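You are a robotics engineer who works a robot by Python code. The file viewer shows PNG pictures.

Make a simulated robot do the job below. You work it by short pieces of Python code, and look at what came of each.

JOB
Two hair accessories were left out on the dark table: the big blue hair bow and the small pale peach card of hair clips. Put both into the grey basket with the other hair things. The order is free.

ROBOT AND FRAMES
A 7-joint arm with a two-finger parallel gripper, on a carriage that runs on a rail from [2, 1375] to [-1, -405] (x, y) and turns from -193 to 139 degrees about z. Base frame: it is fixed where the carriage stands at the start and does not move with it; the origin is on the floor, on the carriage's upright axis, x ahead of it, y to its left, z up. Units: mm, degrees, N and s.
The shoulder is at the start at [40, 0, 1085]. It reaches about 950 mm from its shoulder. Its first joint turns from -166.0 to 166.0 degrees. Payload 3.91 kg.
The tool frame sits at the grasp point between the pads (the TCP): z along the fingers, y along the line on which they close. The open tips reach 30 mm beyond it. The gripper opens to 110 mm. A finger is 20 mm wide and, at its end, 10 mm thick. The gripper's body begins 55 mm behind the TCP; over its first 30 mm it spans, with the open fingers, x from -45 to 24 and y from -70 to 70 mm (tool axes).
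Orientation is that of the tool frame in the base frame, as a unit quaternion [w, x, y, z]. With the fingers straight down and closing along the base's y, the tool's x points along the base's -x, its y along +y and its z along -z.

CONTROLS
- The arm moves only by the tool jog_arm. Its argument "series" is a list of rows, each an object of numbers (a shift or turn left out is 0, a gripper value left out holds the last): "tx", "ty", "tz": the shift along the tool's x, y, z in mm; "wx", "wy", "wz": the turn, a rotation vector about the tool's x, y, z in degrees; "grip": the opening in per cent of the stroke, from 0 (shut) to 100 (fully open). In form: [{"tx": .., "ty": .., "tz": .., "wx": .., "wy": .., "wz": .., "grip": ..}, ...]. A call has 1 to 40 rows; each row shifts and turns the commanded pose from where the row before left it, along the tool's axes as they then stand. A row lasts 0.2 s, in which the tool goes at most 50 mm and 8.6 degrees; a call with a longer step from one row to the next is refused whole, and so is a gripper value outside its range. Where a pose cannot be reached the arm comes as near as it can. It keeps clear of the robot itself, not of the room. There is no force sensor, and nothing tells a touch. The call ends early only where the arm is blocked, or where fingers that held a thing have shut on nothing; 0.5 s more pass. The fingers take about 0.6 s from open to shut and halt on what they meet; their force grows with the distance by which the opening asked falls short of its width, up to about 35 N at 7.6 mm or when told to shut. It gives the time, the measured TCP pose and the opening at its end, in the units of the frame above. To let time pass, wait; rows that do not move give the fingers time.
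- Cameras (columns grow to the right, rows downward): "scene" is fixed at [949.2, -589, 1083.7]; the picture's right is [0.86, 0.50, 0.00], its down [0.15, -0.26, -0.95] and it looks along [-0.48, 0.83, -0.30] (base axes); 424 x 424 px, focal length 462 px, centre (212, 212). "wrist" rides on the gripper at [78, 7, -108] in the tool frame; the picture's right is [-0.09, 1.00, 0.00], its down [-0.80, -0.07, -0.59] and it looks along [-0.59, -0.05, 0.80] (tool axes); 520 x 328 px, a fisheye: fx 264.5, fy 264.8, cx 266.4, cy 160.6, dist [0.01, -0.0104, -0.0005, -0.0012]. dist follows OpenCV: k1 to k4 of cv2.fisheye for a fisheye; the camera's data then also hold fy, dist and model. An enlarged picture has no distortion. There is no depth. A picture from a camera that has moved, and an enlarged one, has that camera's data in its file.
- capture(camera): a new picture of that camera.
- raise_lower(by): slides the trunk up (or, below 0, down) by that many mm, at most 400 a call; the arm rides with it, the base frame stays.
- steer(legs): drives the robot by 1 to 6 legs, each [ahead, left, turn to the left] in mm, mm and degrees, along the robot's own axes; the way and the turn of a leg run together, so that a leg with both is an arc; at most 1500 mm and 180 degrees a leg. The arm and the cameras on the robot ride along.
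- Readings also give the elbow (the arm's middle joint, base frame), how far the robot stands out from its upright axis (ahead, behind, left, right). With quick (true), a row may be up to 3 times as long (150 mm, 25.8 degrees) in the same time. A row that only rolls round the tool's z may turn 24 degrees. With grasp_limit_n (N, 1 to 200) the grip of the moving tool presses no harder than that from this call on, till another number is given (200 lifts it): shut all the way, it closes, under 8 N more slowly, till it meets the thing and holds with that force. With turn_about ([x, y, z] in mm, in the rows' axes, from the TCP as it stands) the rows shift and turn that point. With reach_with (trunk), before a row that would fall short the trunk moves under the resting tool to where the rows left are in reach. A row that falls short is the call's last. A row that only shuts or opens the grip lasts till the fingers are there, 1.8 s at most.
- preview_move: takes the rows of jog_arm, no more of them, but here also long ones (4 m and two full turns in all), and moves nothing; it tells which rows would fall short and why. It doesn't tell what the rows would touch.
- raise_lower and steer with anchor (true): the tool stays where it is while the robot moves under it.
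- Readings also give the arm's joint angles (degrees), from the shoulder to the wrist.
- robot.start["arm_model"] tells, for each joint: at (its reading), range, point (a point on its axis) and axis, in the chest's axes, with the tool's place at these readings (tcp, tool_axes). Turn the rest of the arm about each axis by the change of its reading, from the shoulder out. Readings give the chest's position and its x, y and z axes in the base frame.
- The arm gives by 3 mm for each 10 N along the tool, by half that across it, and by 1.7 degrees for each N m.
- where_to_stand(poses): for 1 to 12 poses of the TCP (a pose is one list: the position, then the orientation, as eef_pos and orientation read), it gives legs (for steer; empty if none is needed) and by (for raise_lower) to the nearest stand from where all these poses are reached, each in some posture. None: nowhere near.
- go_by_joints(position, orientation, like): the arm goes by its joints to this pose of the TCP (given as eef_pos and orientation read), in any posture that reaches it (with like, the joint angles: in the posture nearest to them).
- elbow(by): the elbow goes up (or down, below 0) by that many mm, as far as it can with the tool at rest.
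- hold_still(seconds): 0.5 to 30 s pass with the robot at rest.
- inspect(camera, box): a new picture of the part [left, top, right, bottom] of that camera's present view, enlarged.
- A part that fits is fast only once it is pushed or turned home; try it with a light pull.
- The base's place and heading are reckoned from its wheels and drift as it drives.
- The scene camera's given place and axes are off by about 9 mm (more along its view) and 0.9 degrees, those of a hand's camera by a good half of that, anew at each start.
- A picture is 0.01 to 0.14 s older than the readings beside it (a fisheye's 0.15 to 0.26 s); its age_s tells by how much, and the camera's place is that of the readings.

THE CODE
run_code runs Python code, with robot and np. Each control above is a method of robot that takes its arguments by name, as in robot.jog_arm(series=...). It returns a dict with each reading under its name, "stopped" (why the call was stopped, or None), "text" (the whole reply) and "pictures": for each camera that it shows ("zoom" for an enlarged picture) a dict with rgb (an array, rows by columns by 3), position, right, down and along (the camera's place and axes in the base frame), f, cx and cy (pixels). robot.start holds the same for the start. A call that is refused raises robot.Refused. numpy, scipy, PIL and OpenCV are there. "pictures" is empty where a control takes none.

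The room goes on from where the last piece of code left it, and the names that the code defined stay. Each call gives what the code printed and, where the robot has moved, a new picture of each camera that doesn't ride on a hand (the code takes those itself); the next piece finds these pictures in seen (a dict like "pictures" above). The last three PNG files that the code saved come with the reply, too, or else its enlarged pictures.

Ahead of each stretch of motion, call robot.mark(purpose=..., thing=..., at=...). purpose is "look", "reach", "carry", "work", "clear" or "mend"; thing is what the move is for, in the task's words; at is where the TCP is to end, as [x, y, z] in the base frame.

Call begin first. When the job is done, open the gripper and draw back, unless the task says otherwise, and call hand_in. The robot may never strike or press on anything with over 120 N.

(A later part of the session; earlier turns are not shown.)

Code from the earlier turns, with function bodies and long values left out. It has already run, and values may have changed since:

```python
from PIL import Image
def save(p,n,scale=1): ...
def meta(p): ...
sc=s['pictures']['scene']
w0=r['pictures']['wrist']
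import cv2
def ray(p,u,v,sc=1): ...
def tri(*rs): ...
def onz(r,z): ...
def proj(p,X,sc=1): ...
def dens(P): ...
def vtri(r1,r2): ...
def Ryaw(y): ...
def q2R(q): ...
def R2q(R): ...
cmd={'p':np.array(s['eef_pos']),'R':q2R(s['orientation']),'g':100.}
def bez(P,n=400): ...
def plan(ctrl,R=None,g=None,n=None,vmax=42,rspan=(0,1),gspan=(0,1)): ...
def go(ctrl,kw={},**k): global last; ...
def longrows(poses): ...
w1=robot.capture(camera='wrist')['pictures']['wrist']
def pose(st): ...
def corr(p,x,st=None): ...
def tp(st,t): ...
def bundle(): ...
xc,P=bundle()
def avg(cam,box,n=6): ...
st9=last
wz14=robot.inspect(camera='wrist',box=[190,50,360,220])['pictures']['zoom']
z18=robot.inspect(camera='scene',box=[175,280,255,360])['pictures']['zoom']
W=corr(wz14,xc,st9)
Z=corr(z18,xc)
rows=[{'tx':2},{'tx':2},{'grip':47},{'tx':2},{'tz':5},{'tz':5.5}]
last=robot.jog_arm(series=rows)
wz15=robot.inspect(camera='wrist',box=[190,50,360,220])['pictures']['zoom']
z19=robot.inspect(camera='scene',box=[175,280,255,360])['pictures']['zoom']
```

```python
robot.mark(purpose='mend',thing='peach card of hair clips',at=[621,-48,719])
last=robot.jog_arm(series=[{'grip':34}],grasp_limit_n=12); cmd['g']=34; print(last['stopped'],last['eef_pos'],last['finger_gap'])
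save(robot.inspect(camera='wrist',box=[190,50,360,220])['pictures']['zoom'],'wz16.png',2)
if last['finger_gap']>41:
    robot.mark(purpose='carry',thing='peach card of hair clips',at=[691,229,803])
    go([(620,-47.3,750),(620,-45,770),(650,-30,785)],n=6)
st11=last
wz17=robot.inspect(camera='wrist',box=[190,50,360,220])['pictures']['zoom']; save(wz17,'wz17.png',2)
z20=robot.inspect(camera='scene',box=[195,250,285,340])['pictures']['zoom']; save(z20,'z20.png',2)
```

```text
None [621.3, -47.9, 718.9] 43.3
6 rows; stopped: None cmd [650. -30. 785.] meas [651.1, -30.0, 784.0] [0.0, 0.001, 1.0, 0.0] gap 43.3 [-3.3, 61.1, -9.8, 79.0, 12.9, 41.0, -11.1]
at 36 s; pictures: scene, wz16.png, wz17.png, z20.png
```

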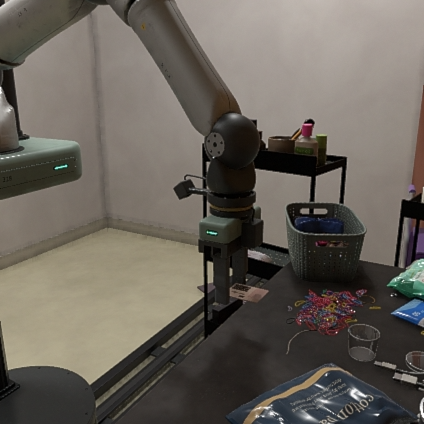

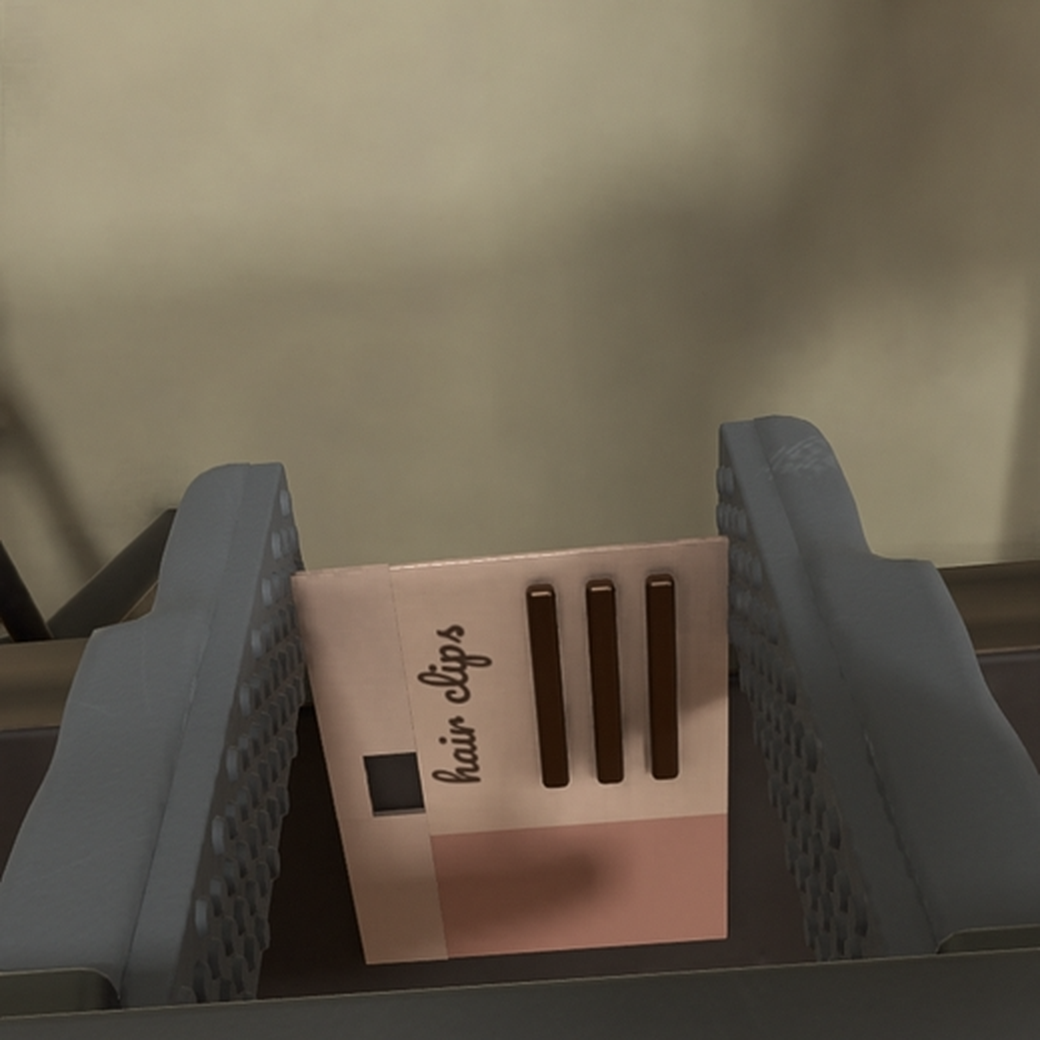

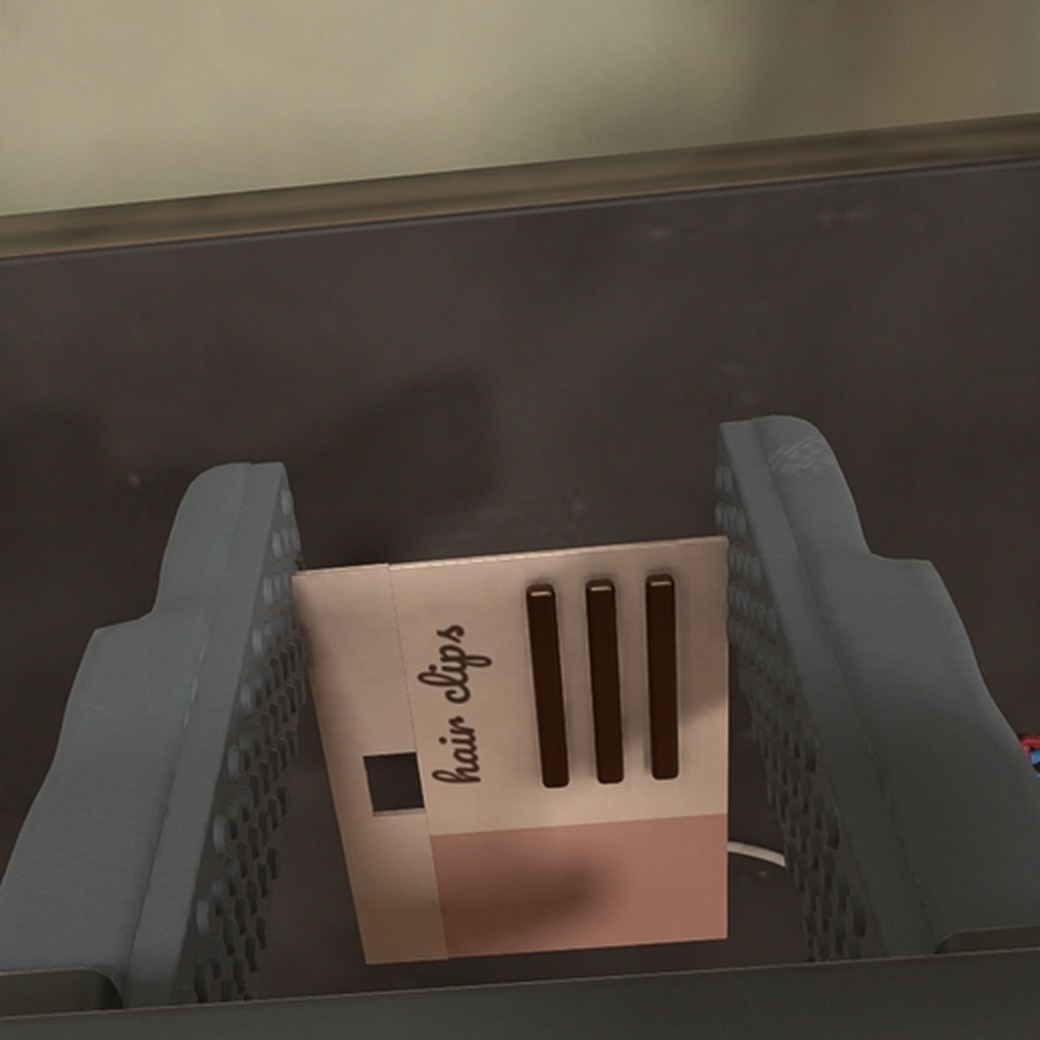

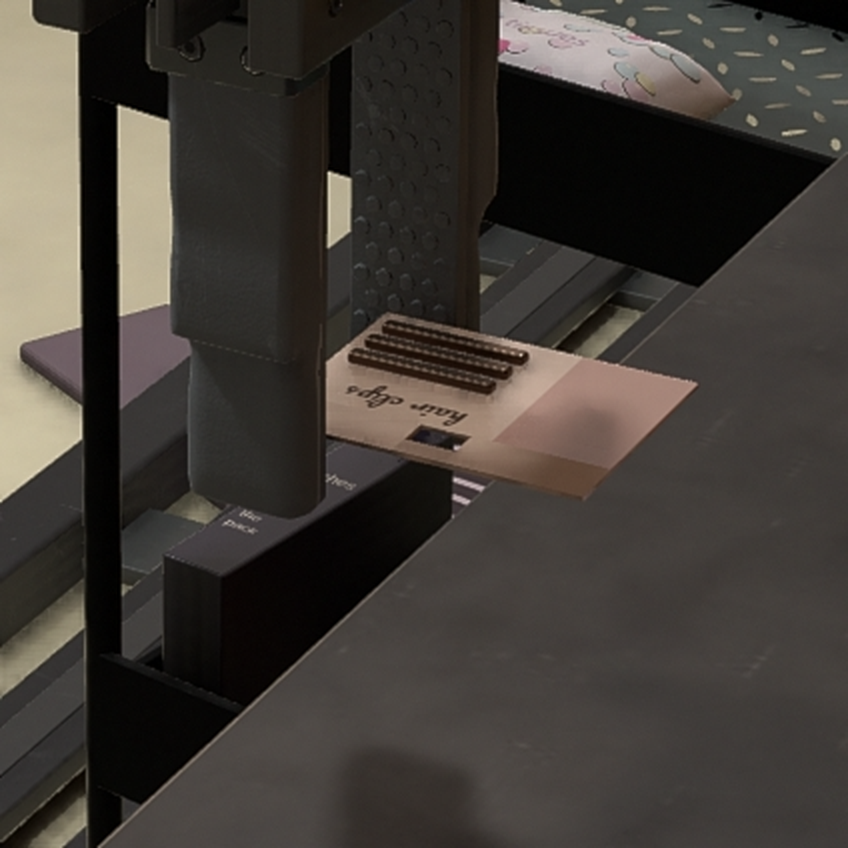

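```python
ctrl=[(690,0,850),(702,80,885),(705,236,890),(705,236,838)]
b=bez([cmd['p']]+ctrl); print('lowest near rim',b[(b[:,1]>100)&(b[:,1]<228)][:,2].min())
robot.mark(purpose='carry',thing='peach card of hair clips',at=[705,236,798])
go(ctrl,R=Ryaw(27.3),vmax=36,rspan=(0,0.9))
st12=last
wz18=robot.inspect(camera='wrist',box=[130,0,450,230])['pictures']['zoom']; save(wz18,'wz18.png',2)
save(robot.inspect(camera='scene',box=[265,170,385,290])['pictures']['zoom'],'z21.png',2)
W=corr(wz18,xc,st12); im=np.array(Image.open('wz18.png'))
p,R=pose(st12)
for sg in(-1,1):
    q=[proj(W,np.r_[(p+R@[a,sg*b,0])[:2],768],2) for a,b in[(10,22),(10,36),(-10,36),(-10,22)]]
    cv2.polylines(im,[np.int32(q)],True,(0,255,0),1)
Image.fromarray(im).save('wz18.png')
```

```text
lowest near rim 855.1617635454409
14 rows; stopped: None cmd [705. 236. 838.] meas [707.1, 234.2, 836.4] [0.0, -0.236, 0.972, 0.002] gap 43.3 [-21.7, 70.6, -6.1, 47.3, 6.7, 62.3, -10.7]
at 39 s; pictures: scene, z21.png, wz18.png
```

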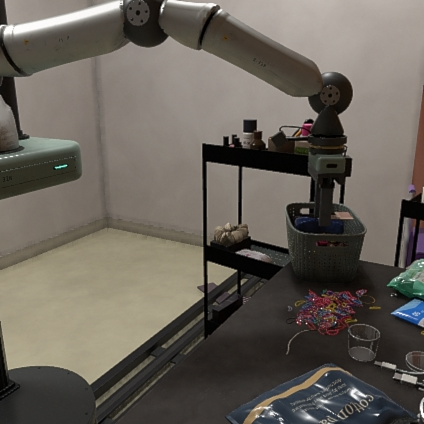

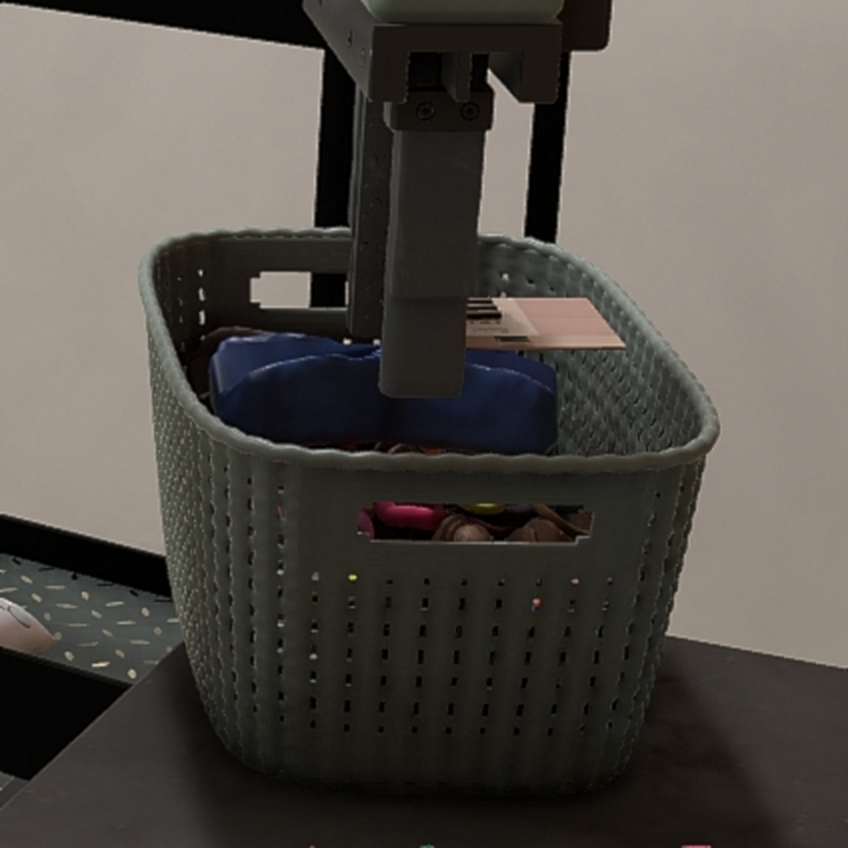

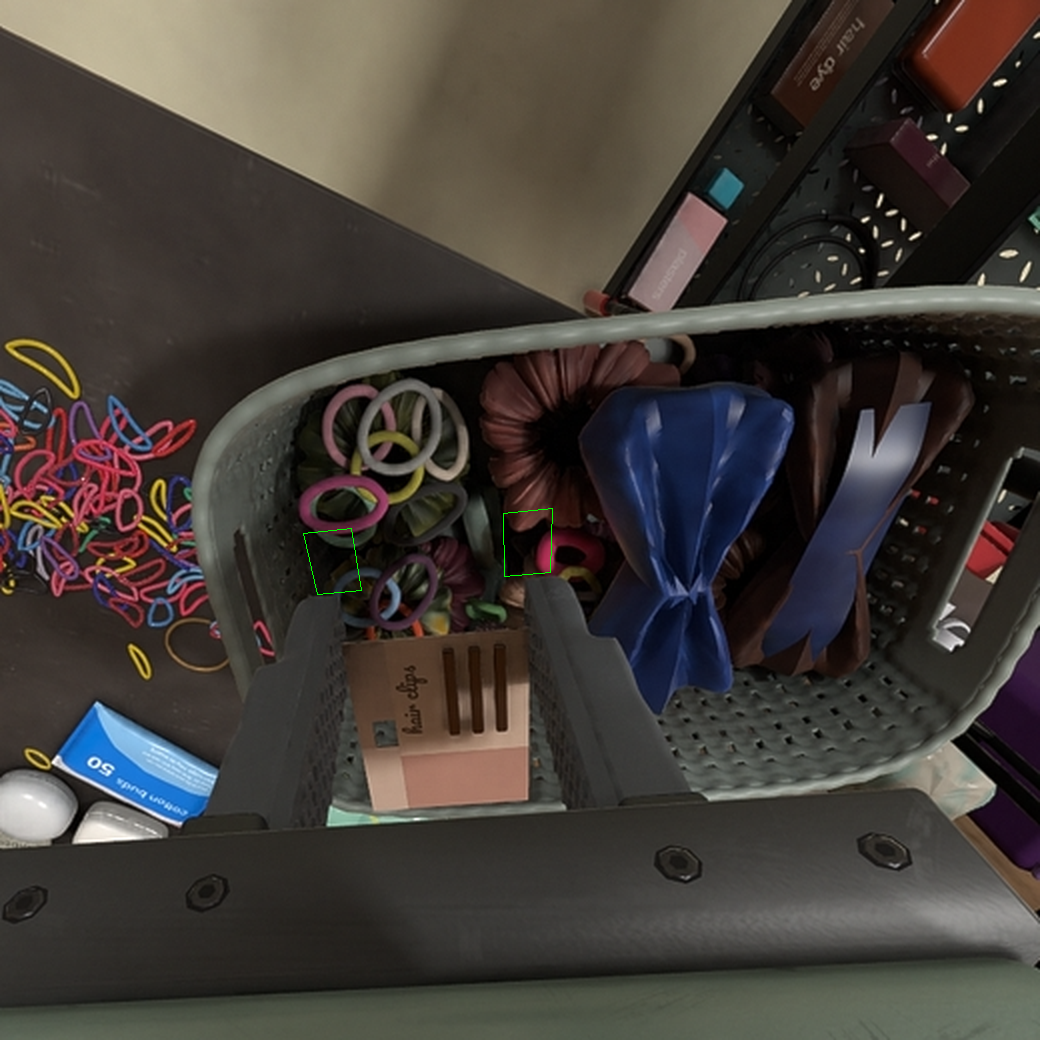

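```python
robot.mark(purpose='carry',thing='peach card of hair clips',at=[705,235,796])
go([(705,235,796)],n=4)
if last['stopped'] is None:
    robot.mark(purpose='clear',thing='peach card of hair clips',at=[705,235,796])
    last=robot.jog_arm(series=[{'grip':47}]); cmd['g']=47; print(last['stopped'],last['eef_pos'],last['finger_gap'])
save(robot.inspect(camera='wrist',box=[130,0,450,230])['pictures']['zoom'],'wz19.png',2)
save(robot.inspect(camera='scene',box=[265,170,385,290])['pictures']['zoom'],'z22.png',2)
```

```text
4 rows; stopped: None cmd [705. 235. 796.] meas [706.1, 233.3, 796.1] [0.001, -0.236, 0.972, 0.002] gap 43.3 [-21.5, 74.3, -5.8, 46.5, 6.7, 59.2, -10.7]
None [706.2, 233.4, 796.2] 51.4
at 40 s; pictures: scene, wz19.png, z22.png
```

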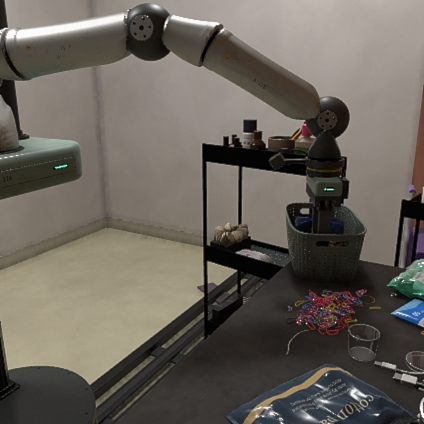

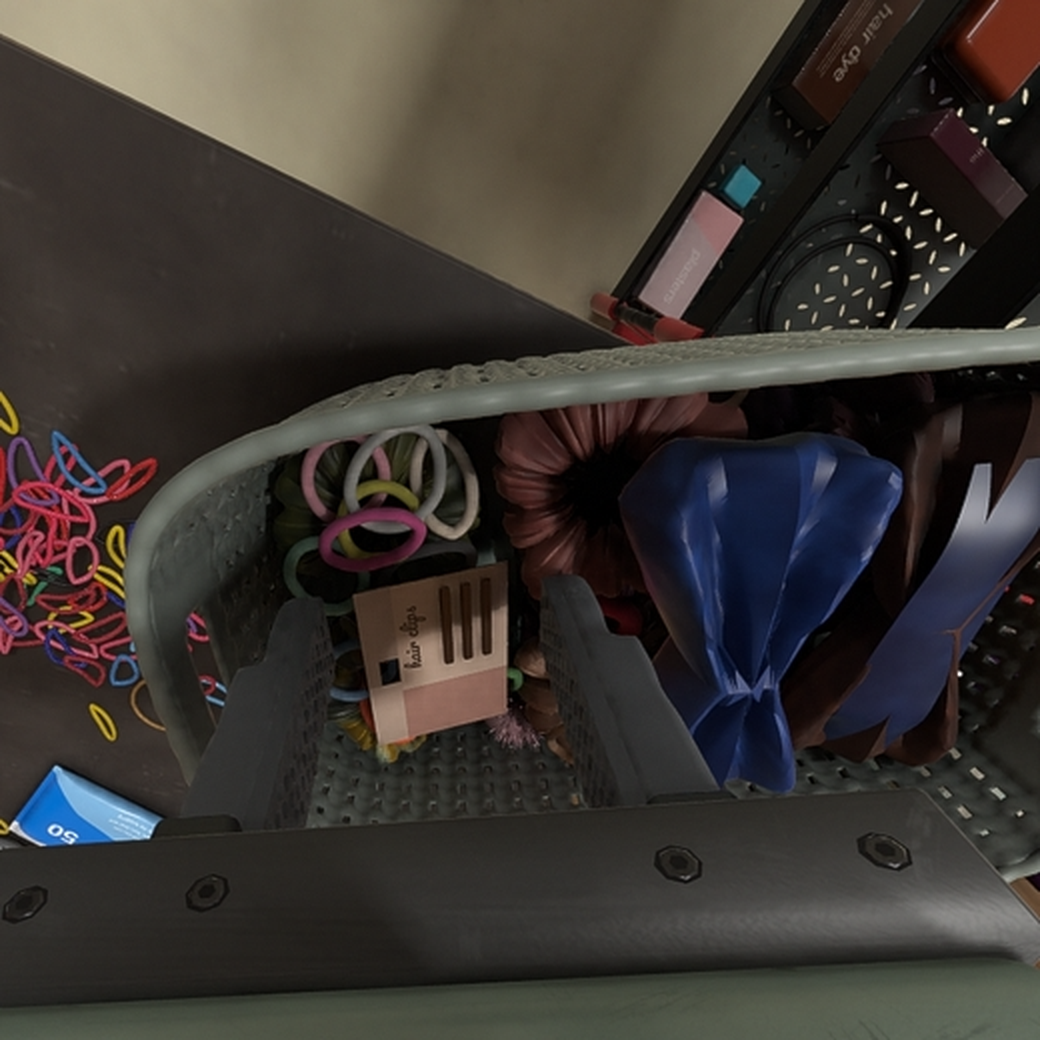

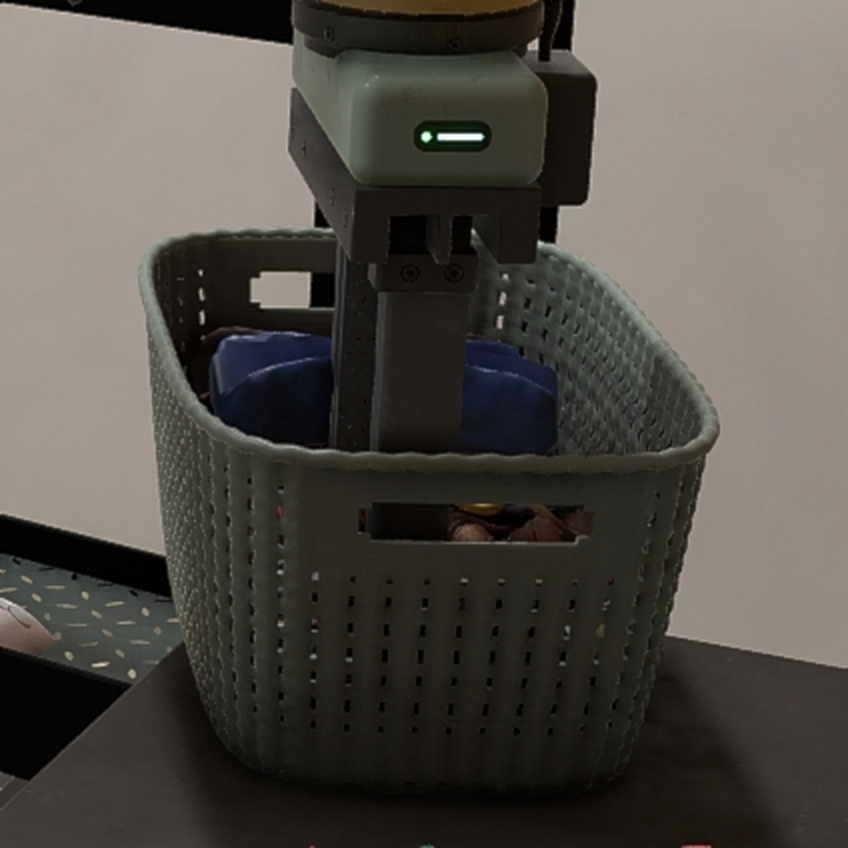

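```python
robot.mark(purpose='clear',thing='grey basket',at=[655,190,970])
go([(705,235,880),(705,235,930),(655,190,970)],g=100,gspan=(0.45,1),n=8)
st13=last
wz20=robot.inspect(camera='wrist',box=[190,0,450,200])['pictures']['zoom']; save(wz20,'wz20.png',2)
z23=robot.inspect(camera='scene',box=[265,180,385,300])['pictures']['zoom']; save(z23,'z23.png',2)
now=robot.capture(camera='scene')['pictures']['scene']
save({'rgb':np.hstack([sc['rgb'][100:,170:],now['rgb'][100:,170:]])},'cmp.png',3)
```

```text
8 rows; stopped: None cmd [655. 190. 970.] meas [655.0, 189.5, 968.5] [-0.001, -0.235, 0.972, 0.001] gap 110.1 [-20.5, 48.4, -6.0, 70.0, 5.2, 62.0, -13.2]
at 42 s; pictures: scene, wz20.png, z23.png, cmp.png
```

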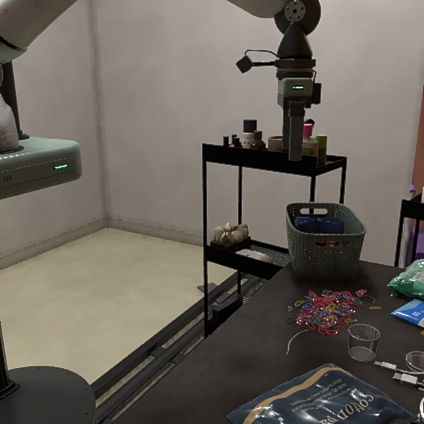

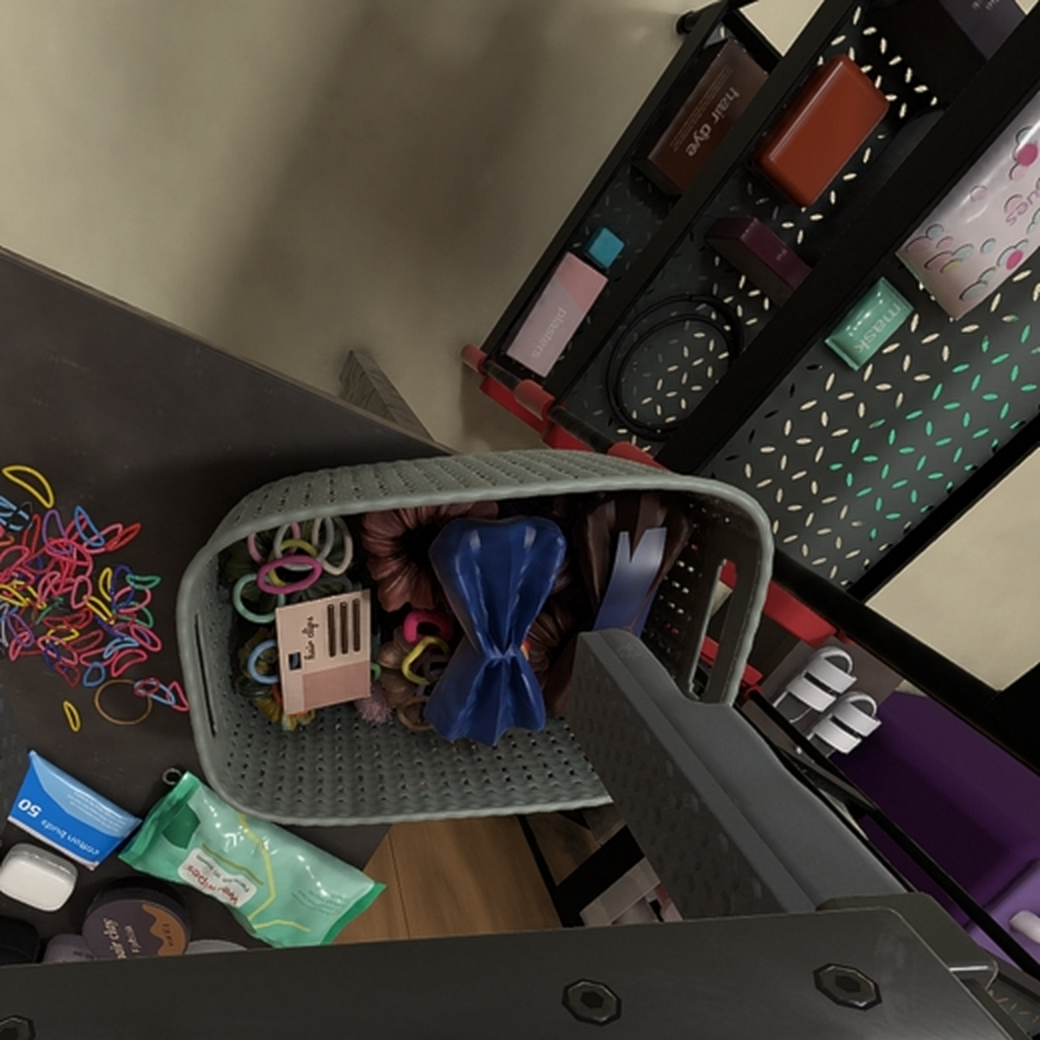

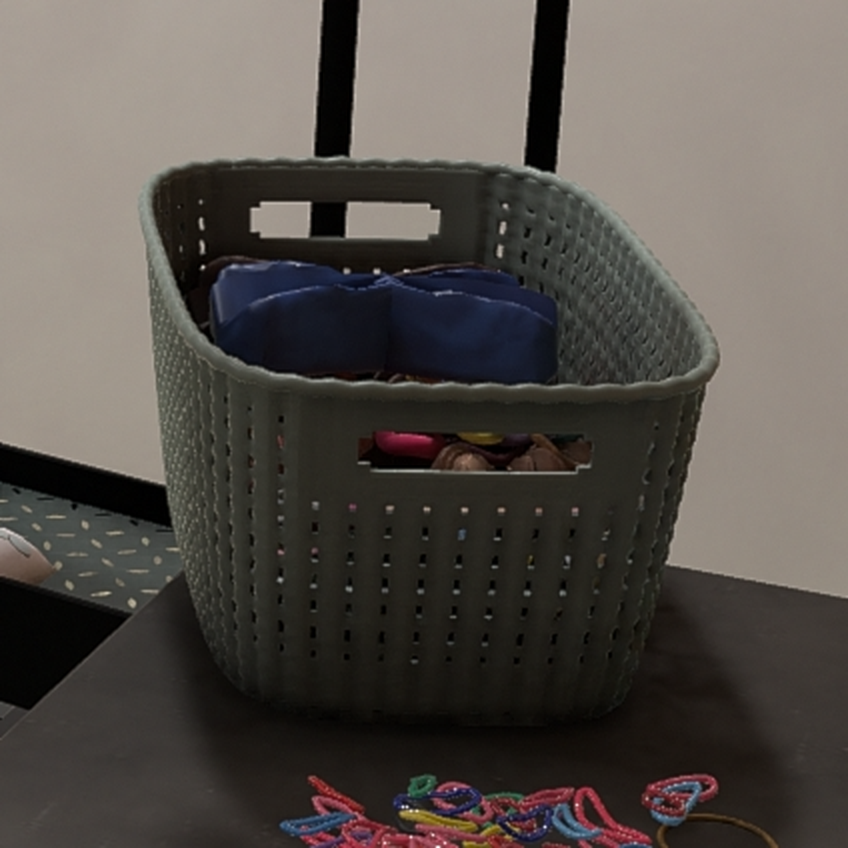

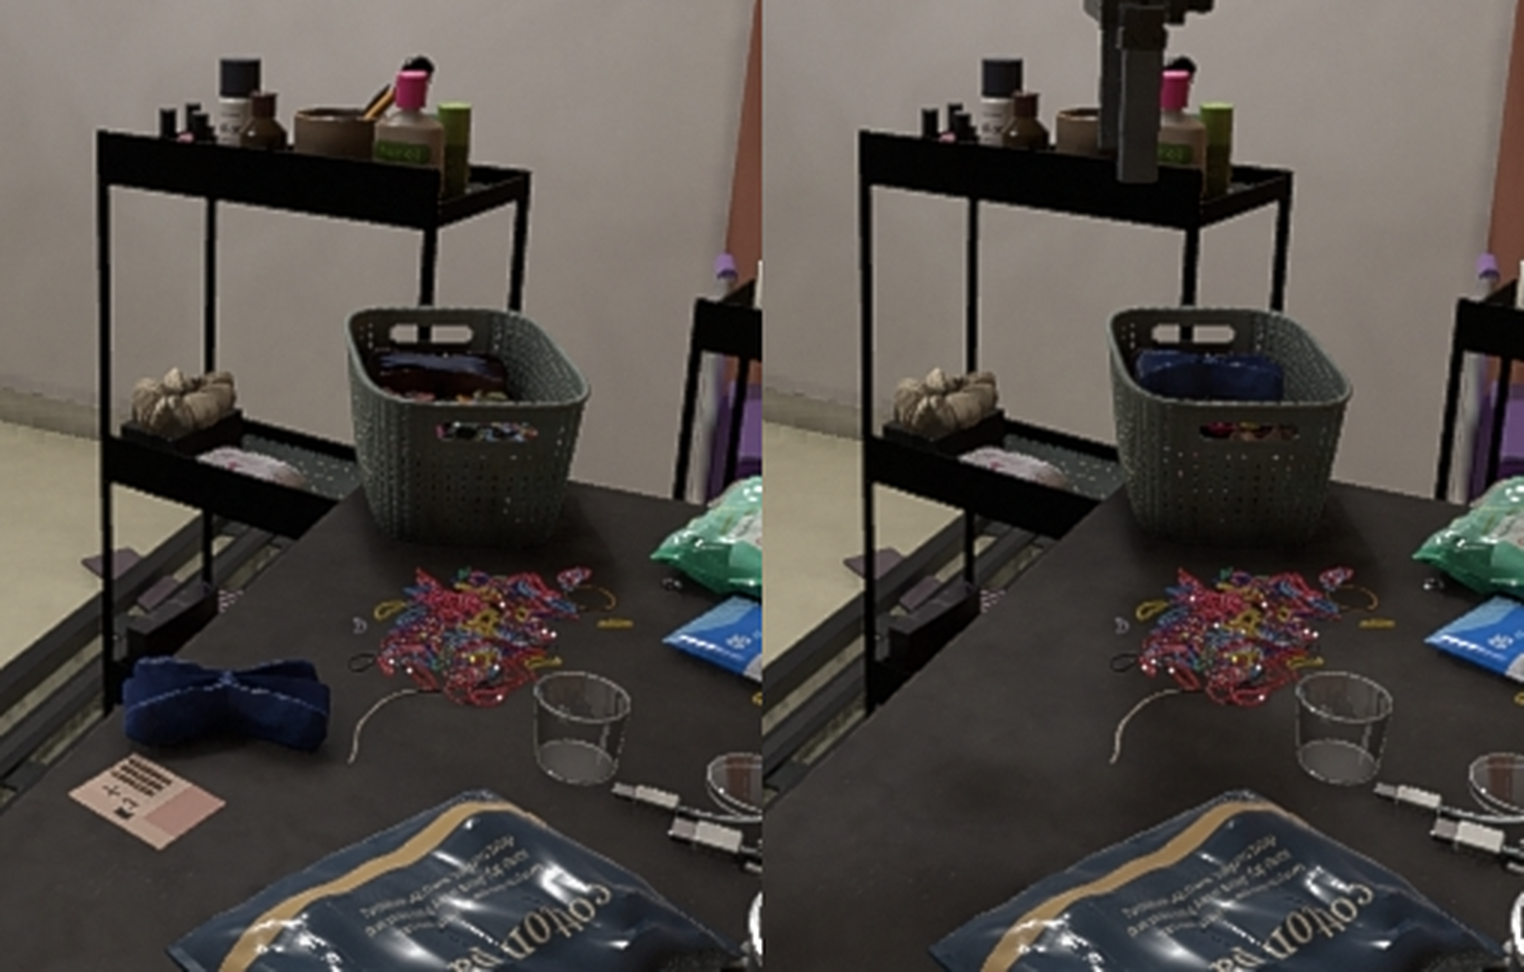

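```python
save({'rgb':w0['rgb'][105:175,125:210]},'o1.png',9)
w=robot.capture(camera='wrist')['pictures']['wrist']; save(w,'o2.png',2)
X=onz(ray(w0,320,275,2),705); u,v=proj(w,X); print(X,u,v)
if 0<u<520 and 0<v<328:
    l=int(max(0,u-30));t=int(max(0,v-30)); save(robot.inspect(camera='wrist',box=[l,t,l+60,t+60])['pictures']['zoom'],'o3.png',1.5)
else: save({'rgb':w1['rgb'][25:125,0:100]},'o3.png',7)
```

```text
[ 725.6 -375.9  705. ] -7.906002187826402 23.02951546797894
at 42 s; pictures: o1.png, o2.png, o3.png
```

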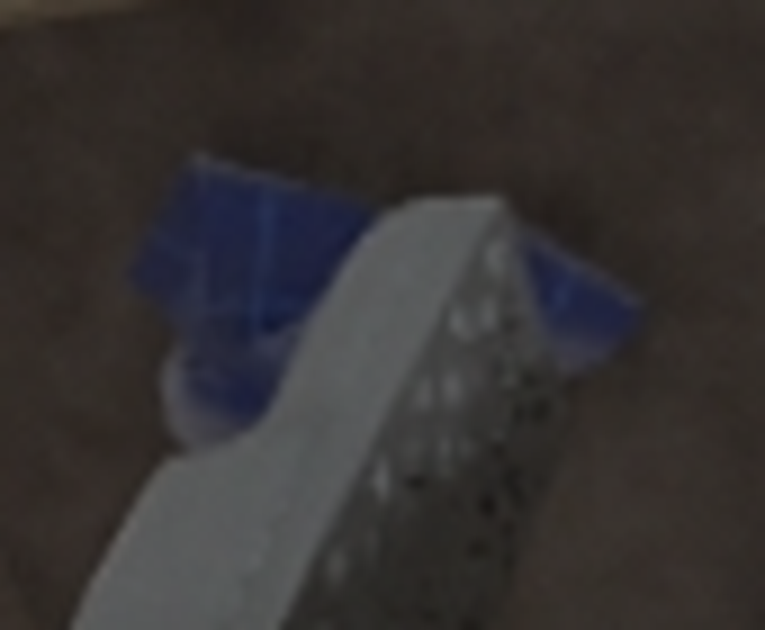

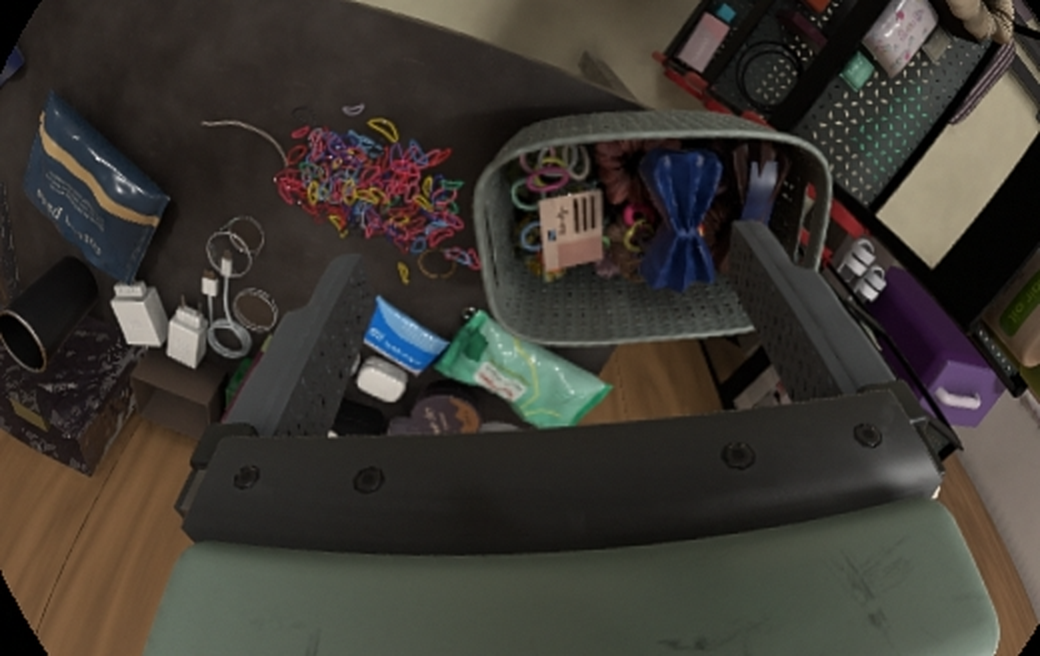

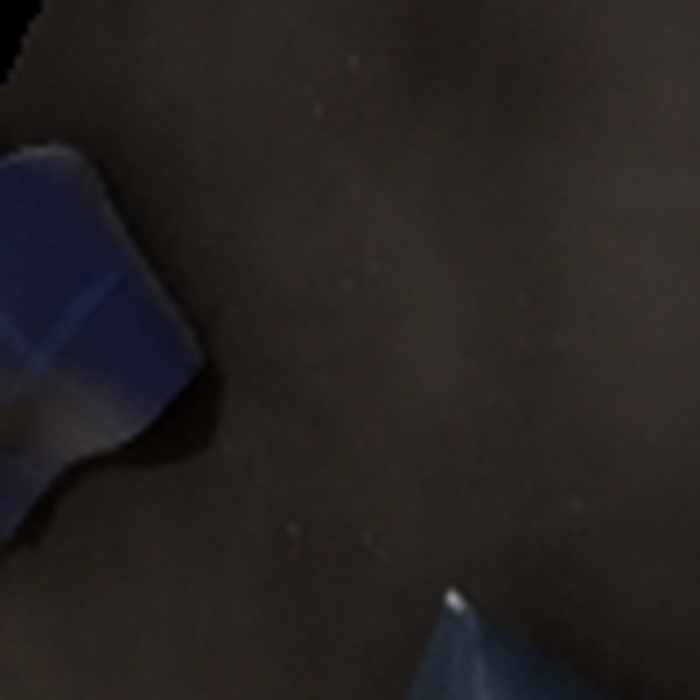

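Request:
hand_in()

```text
Handed in.
```

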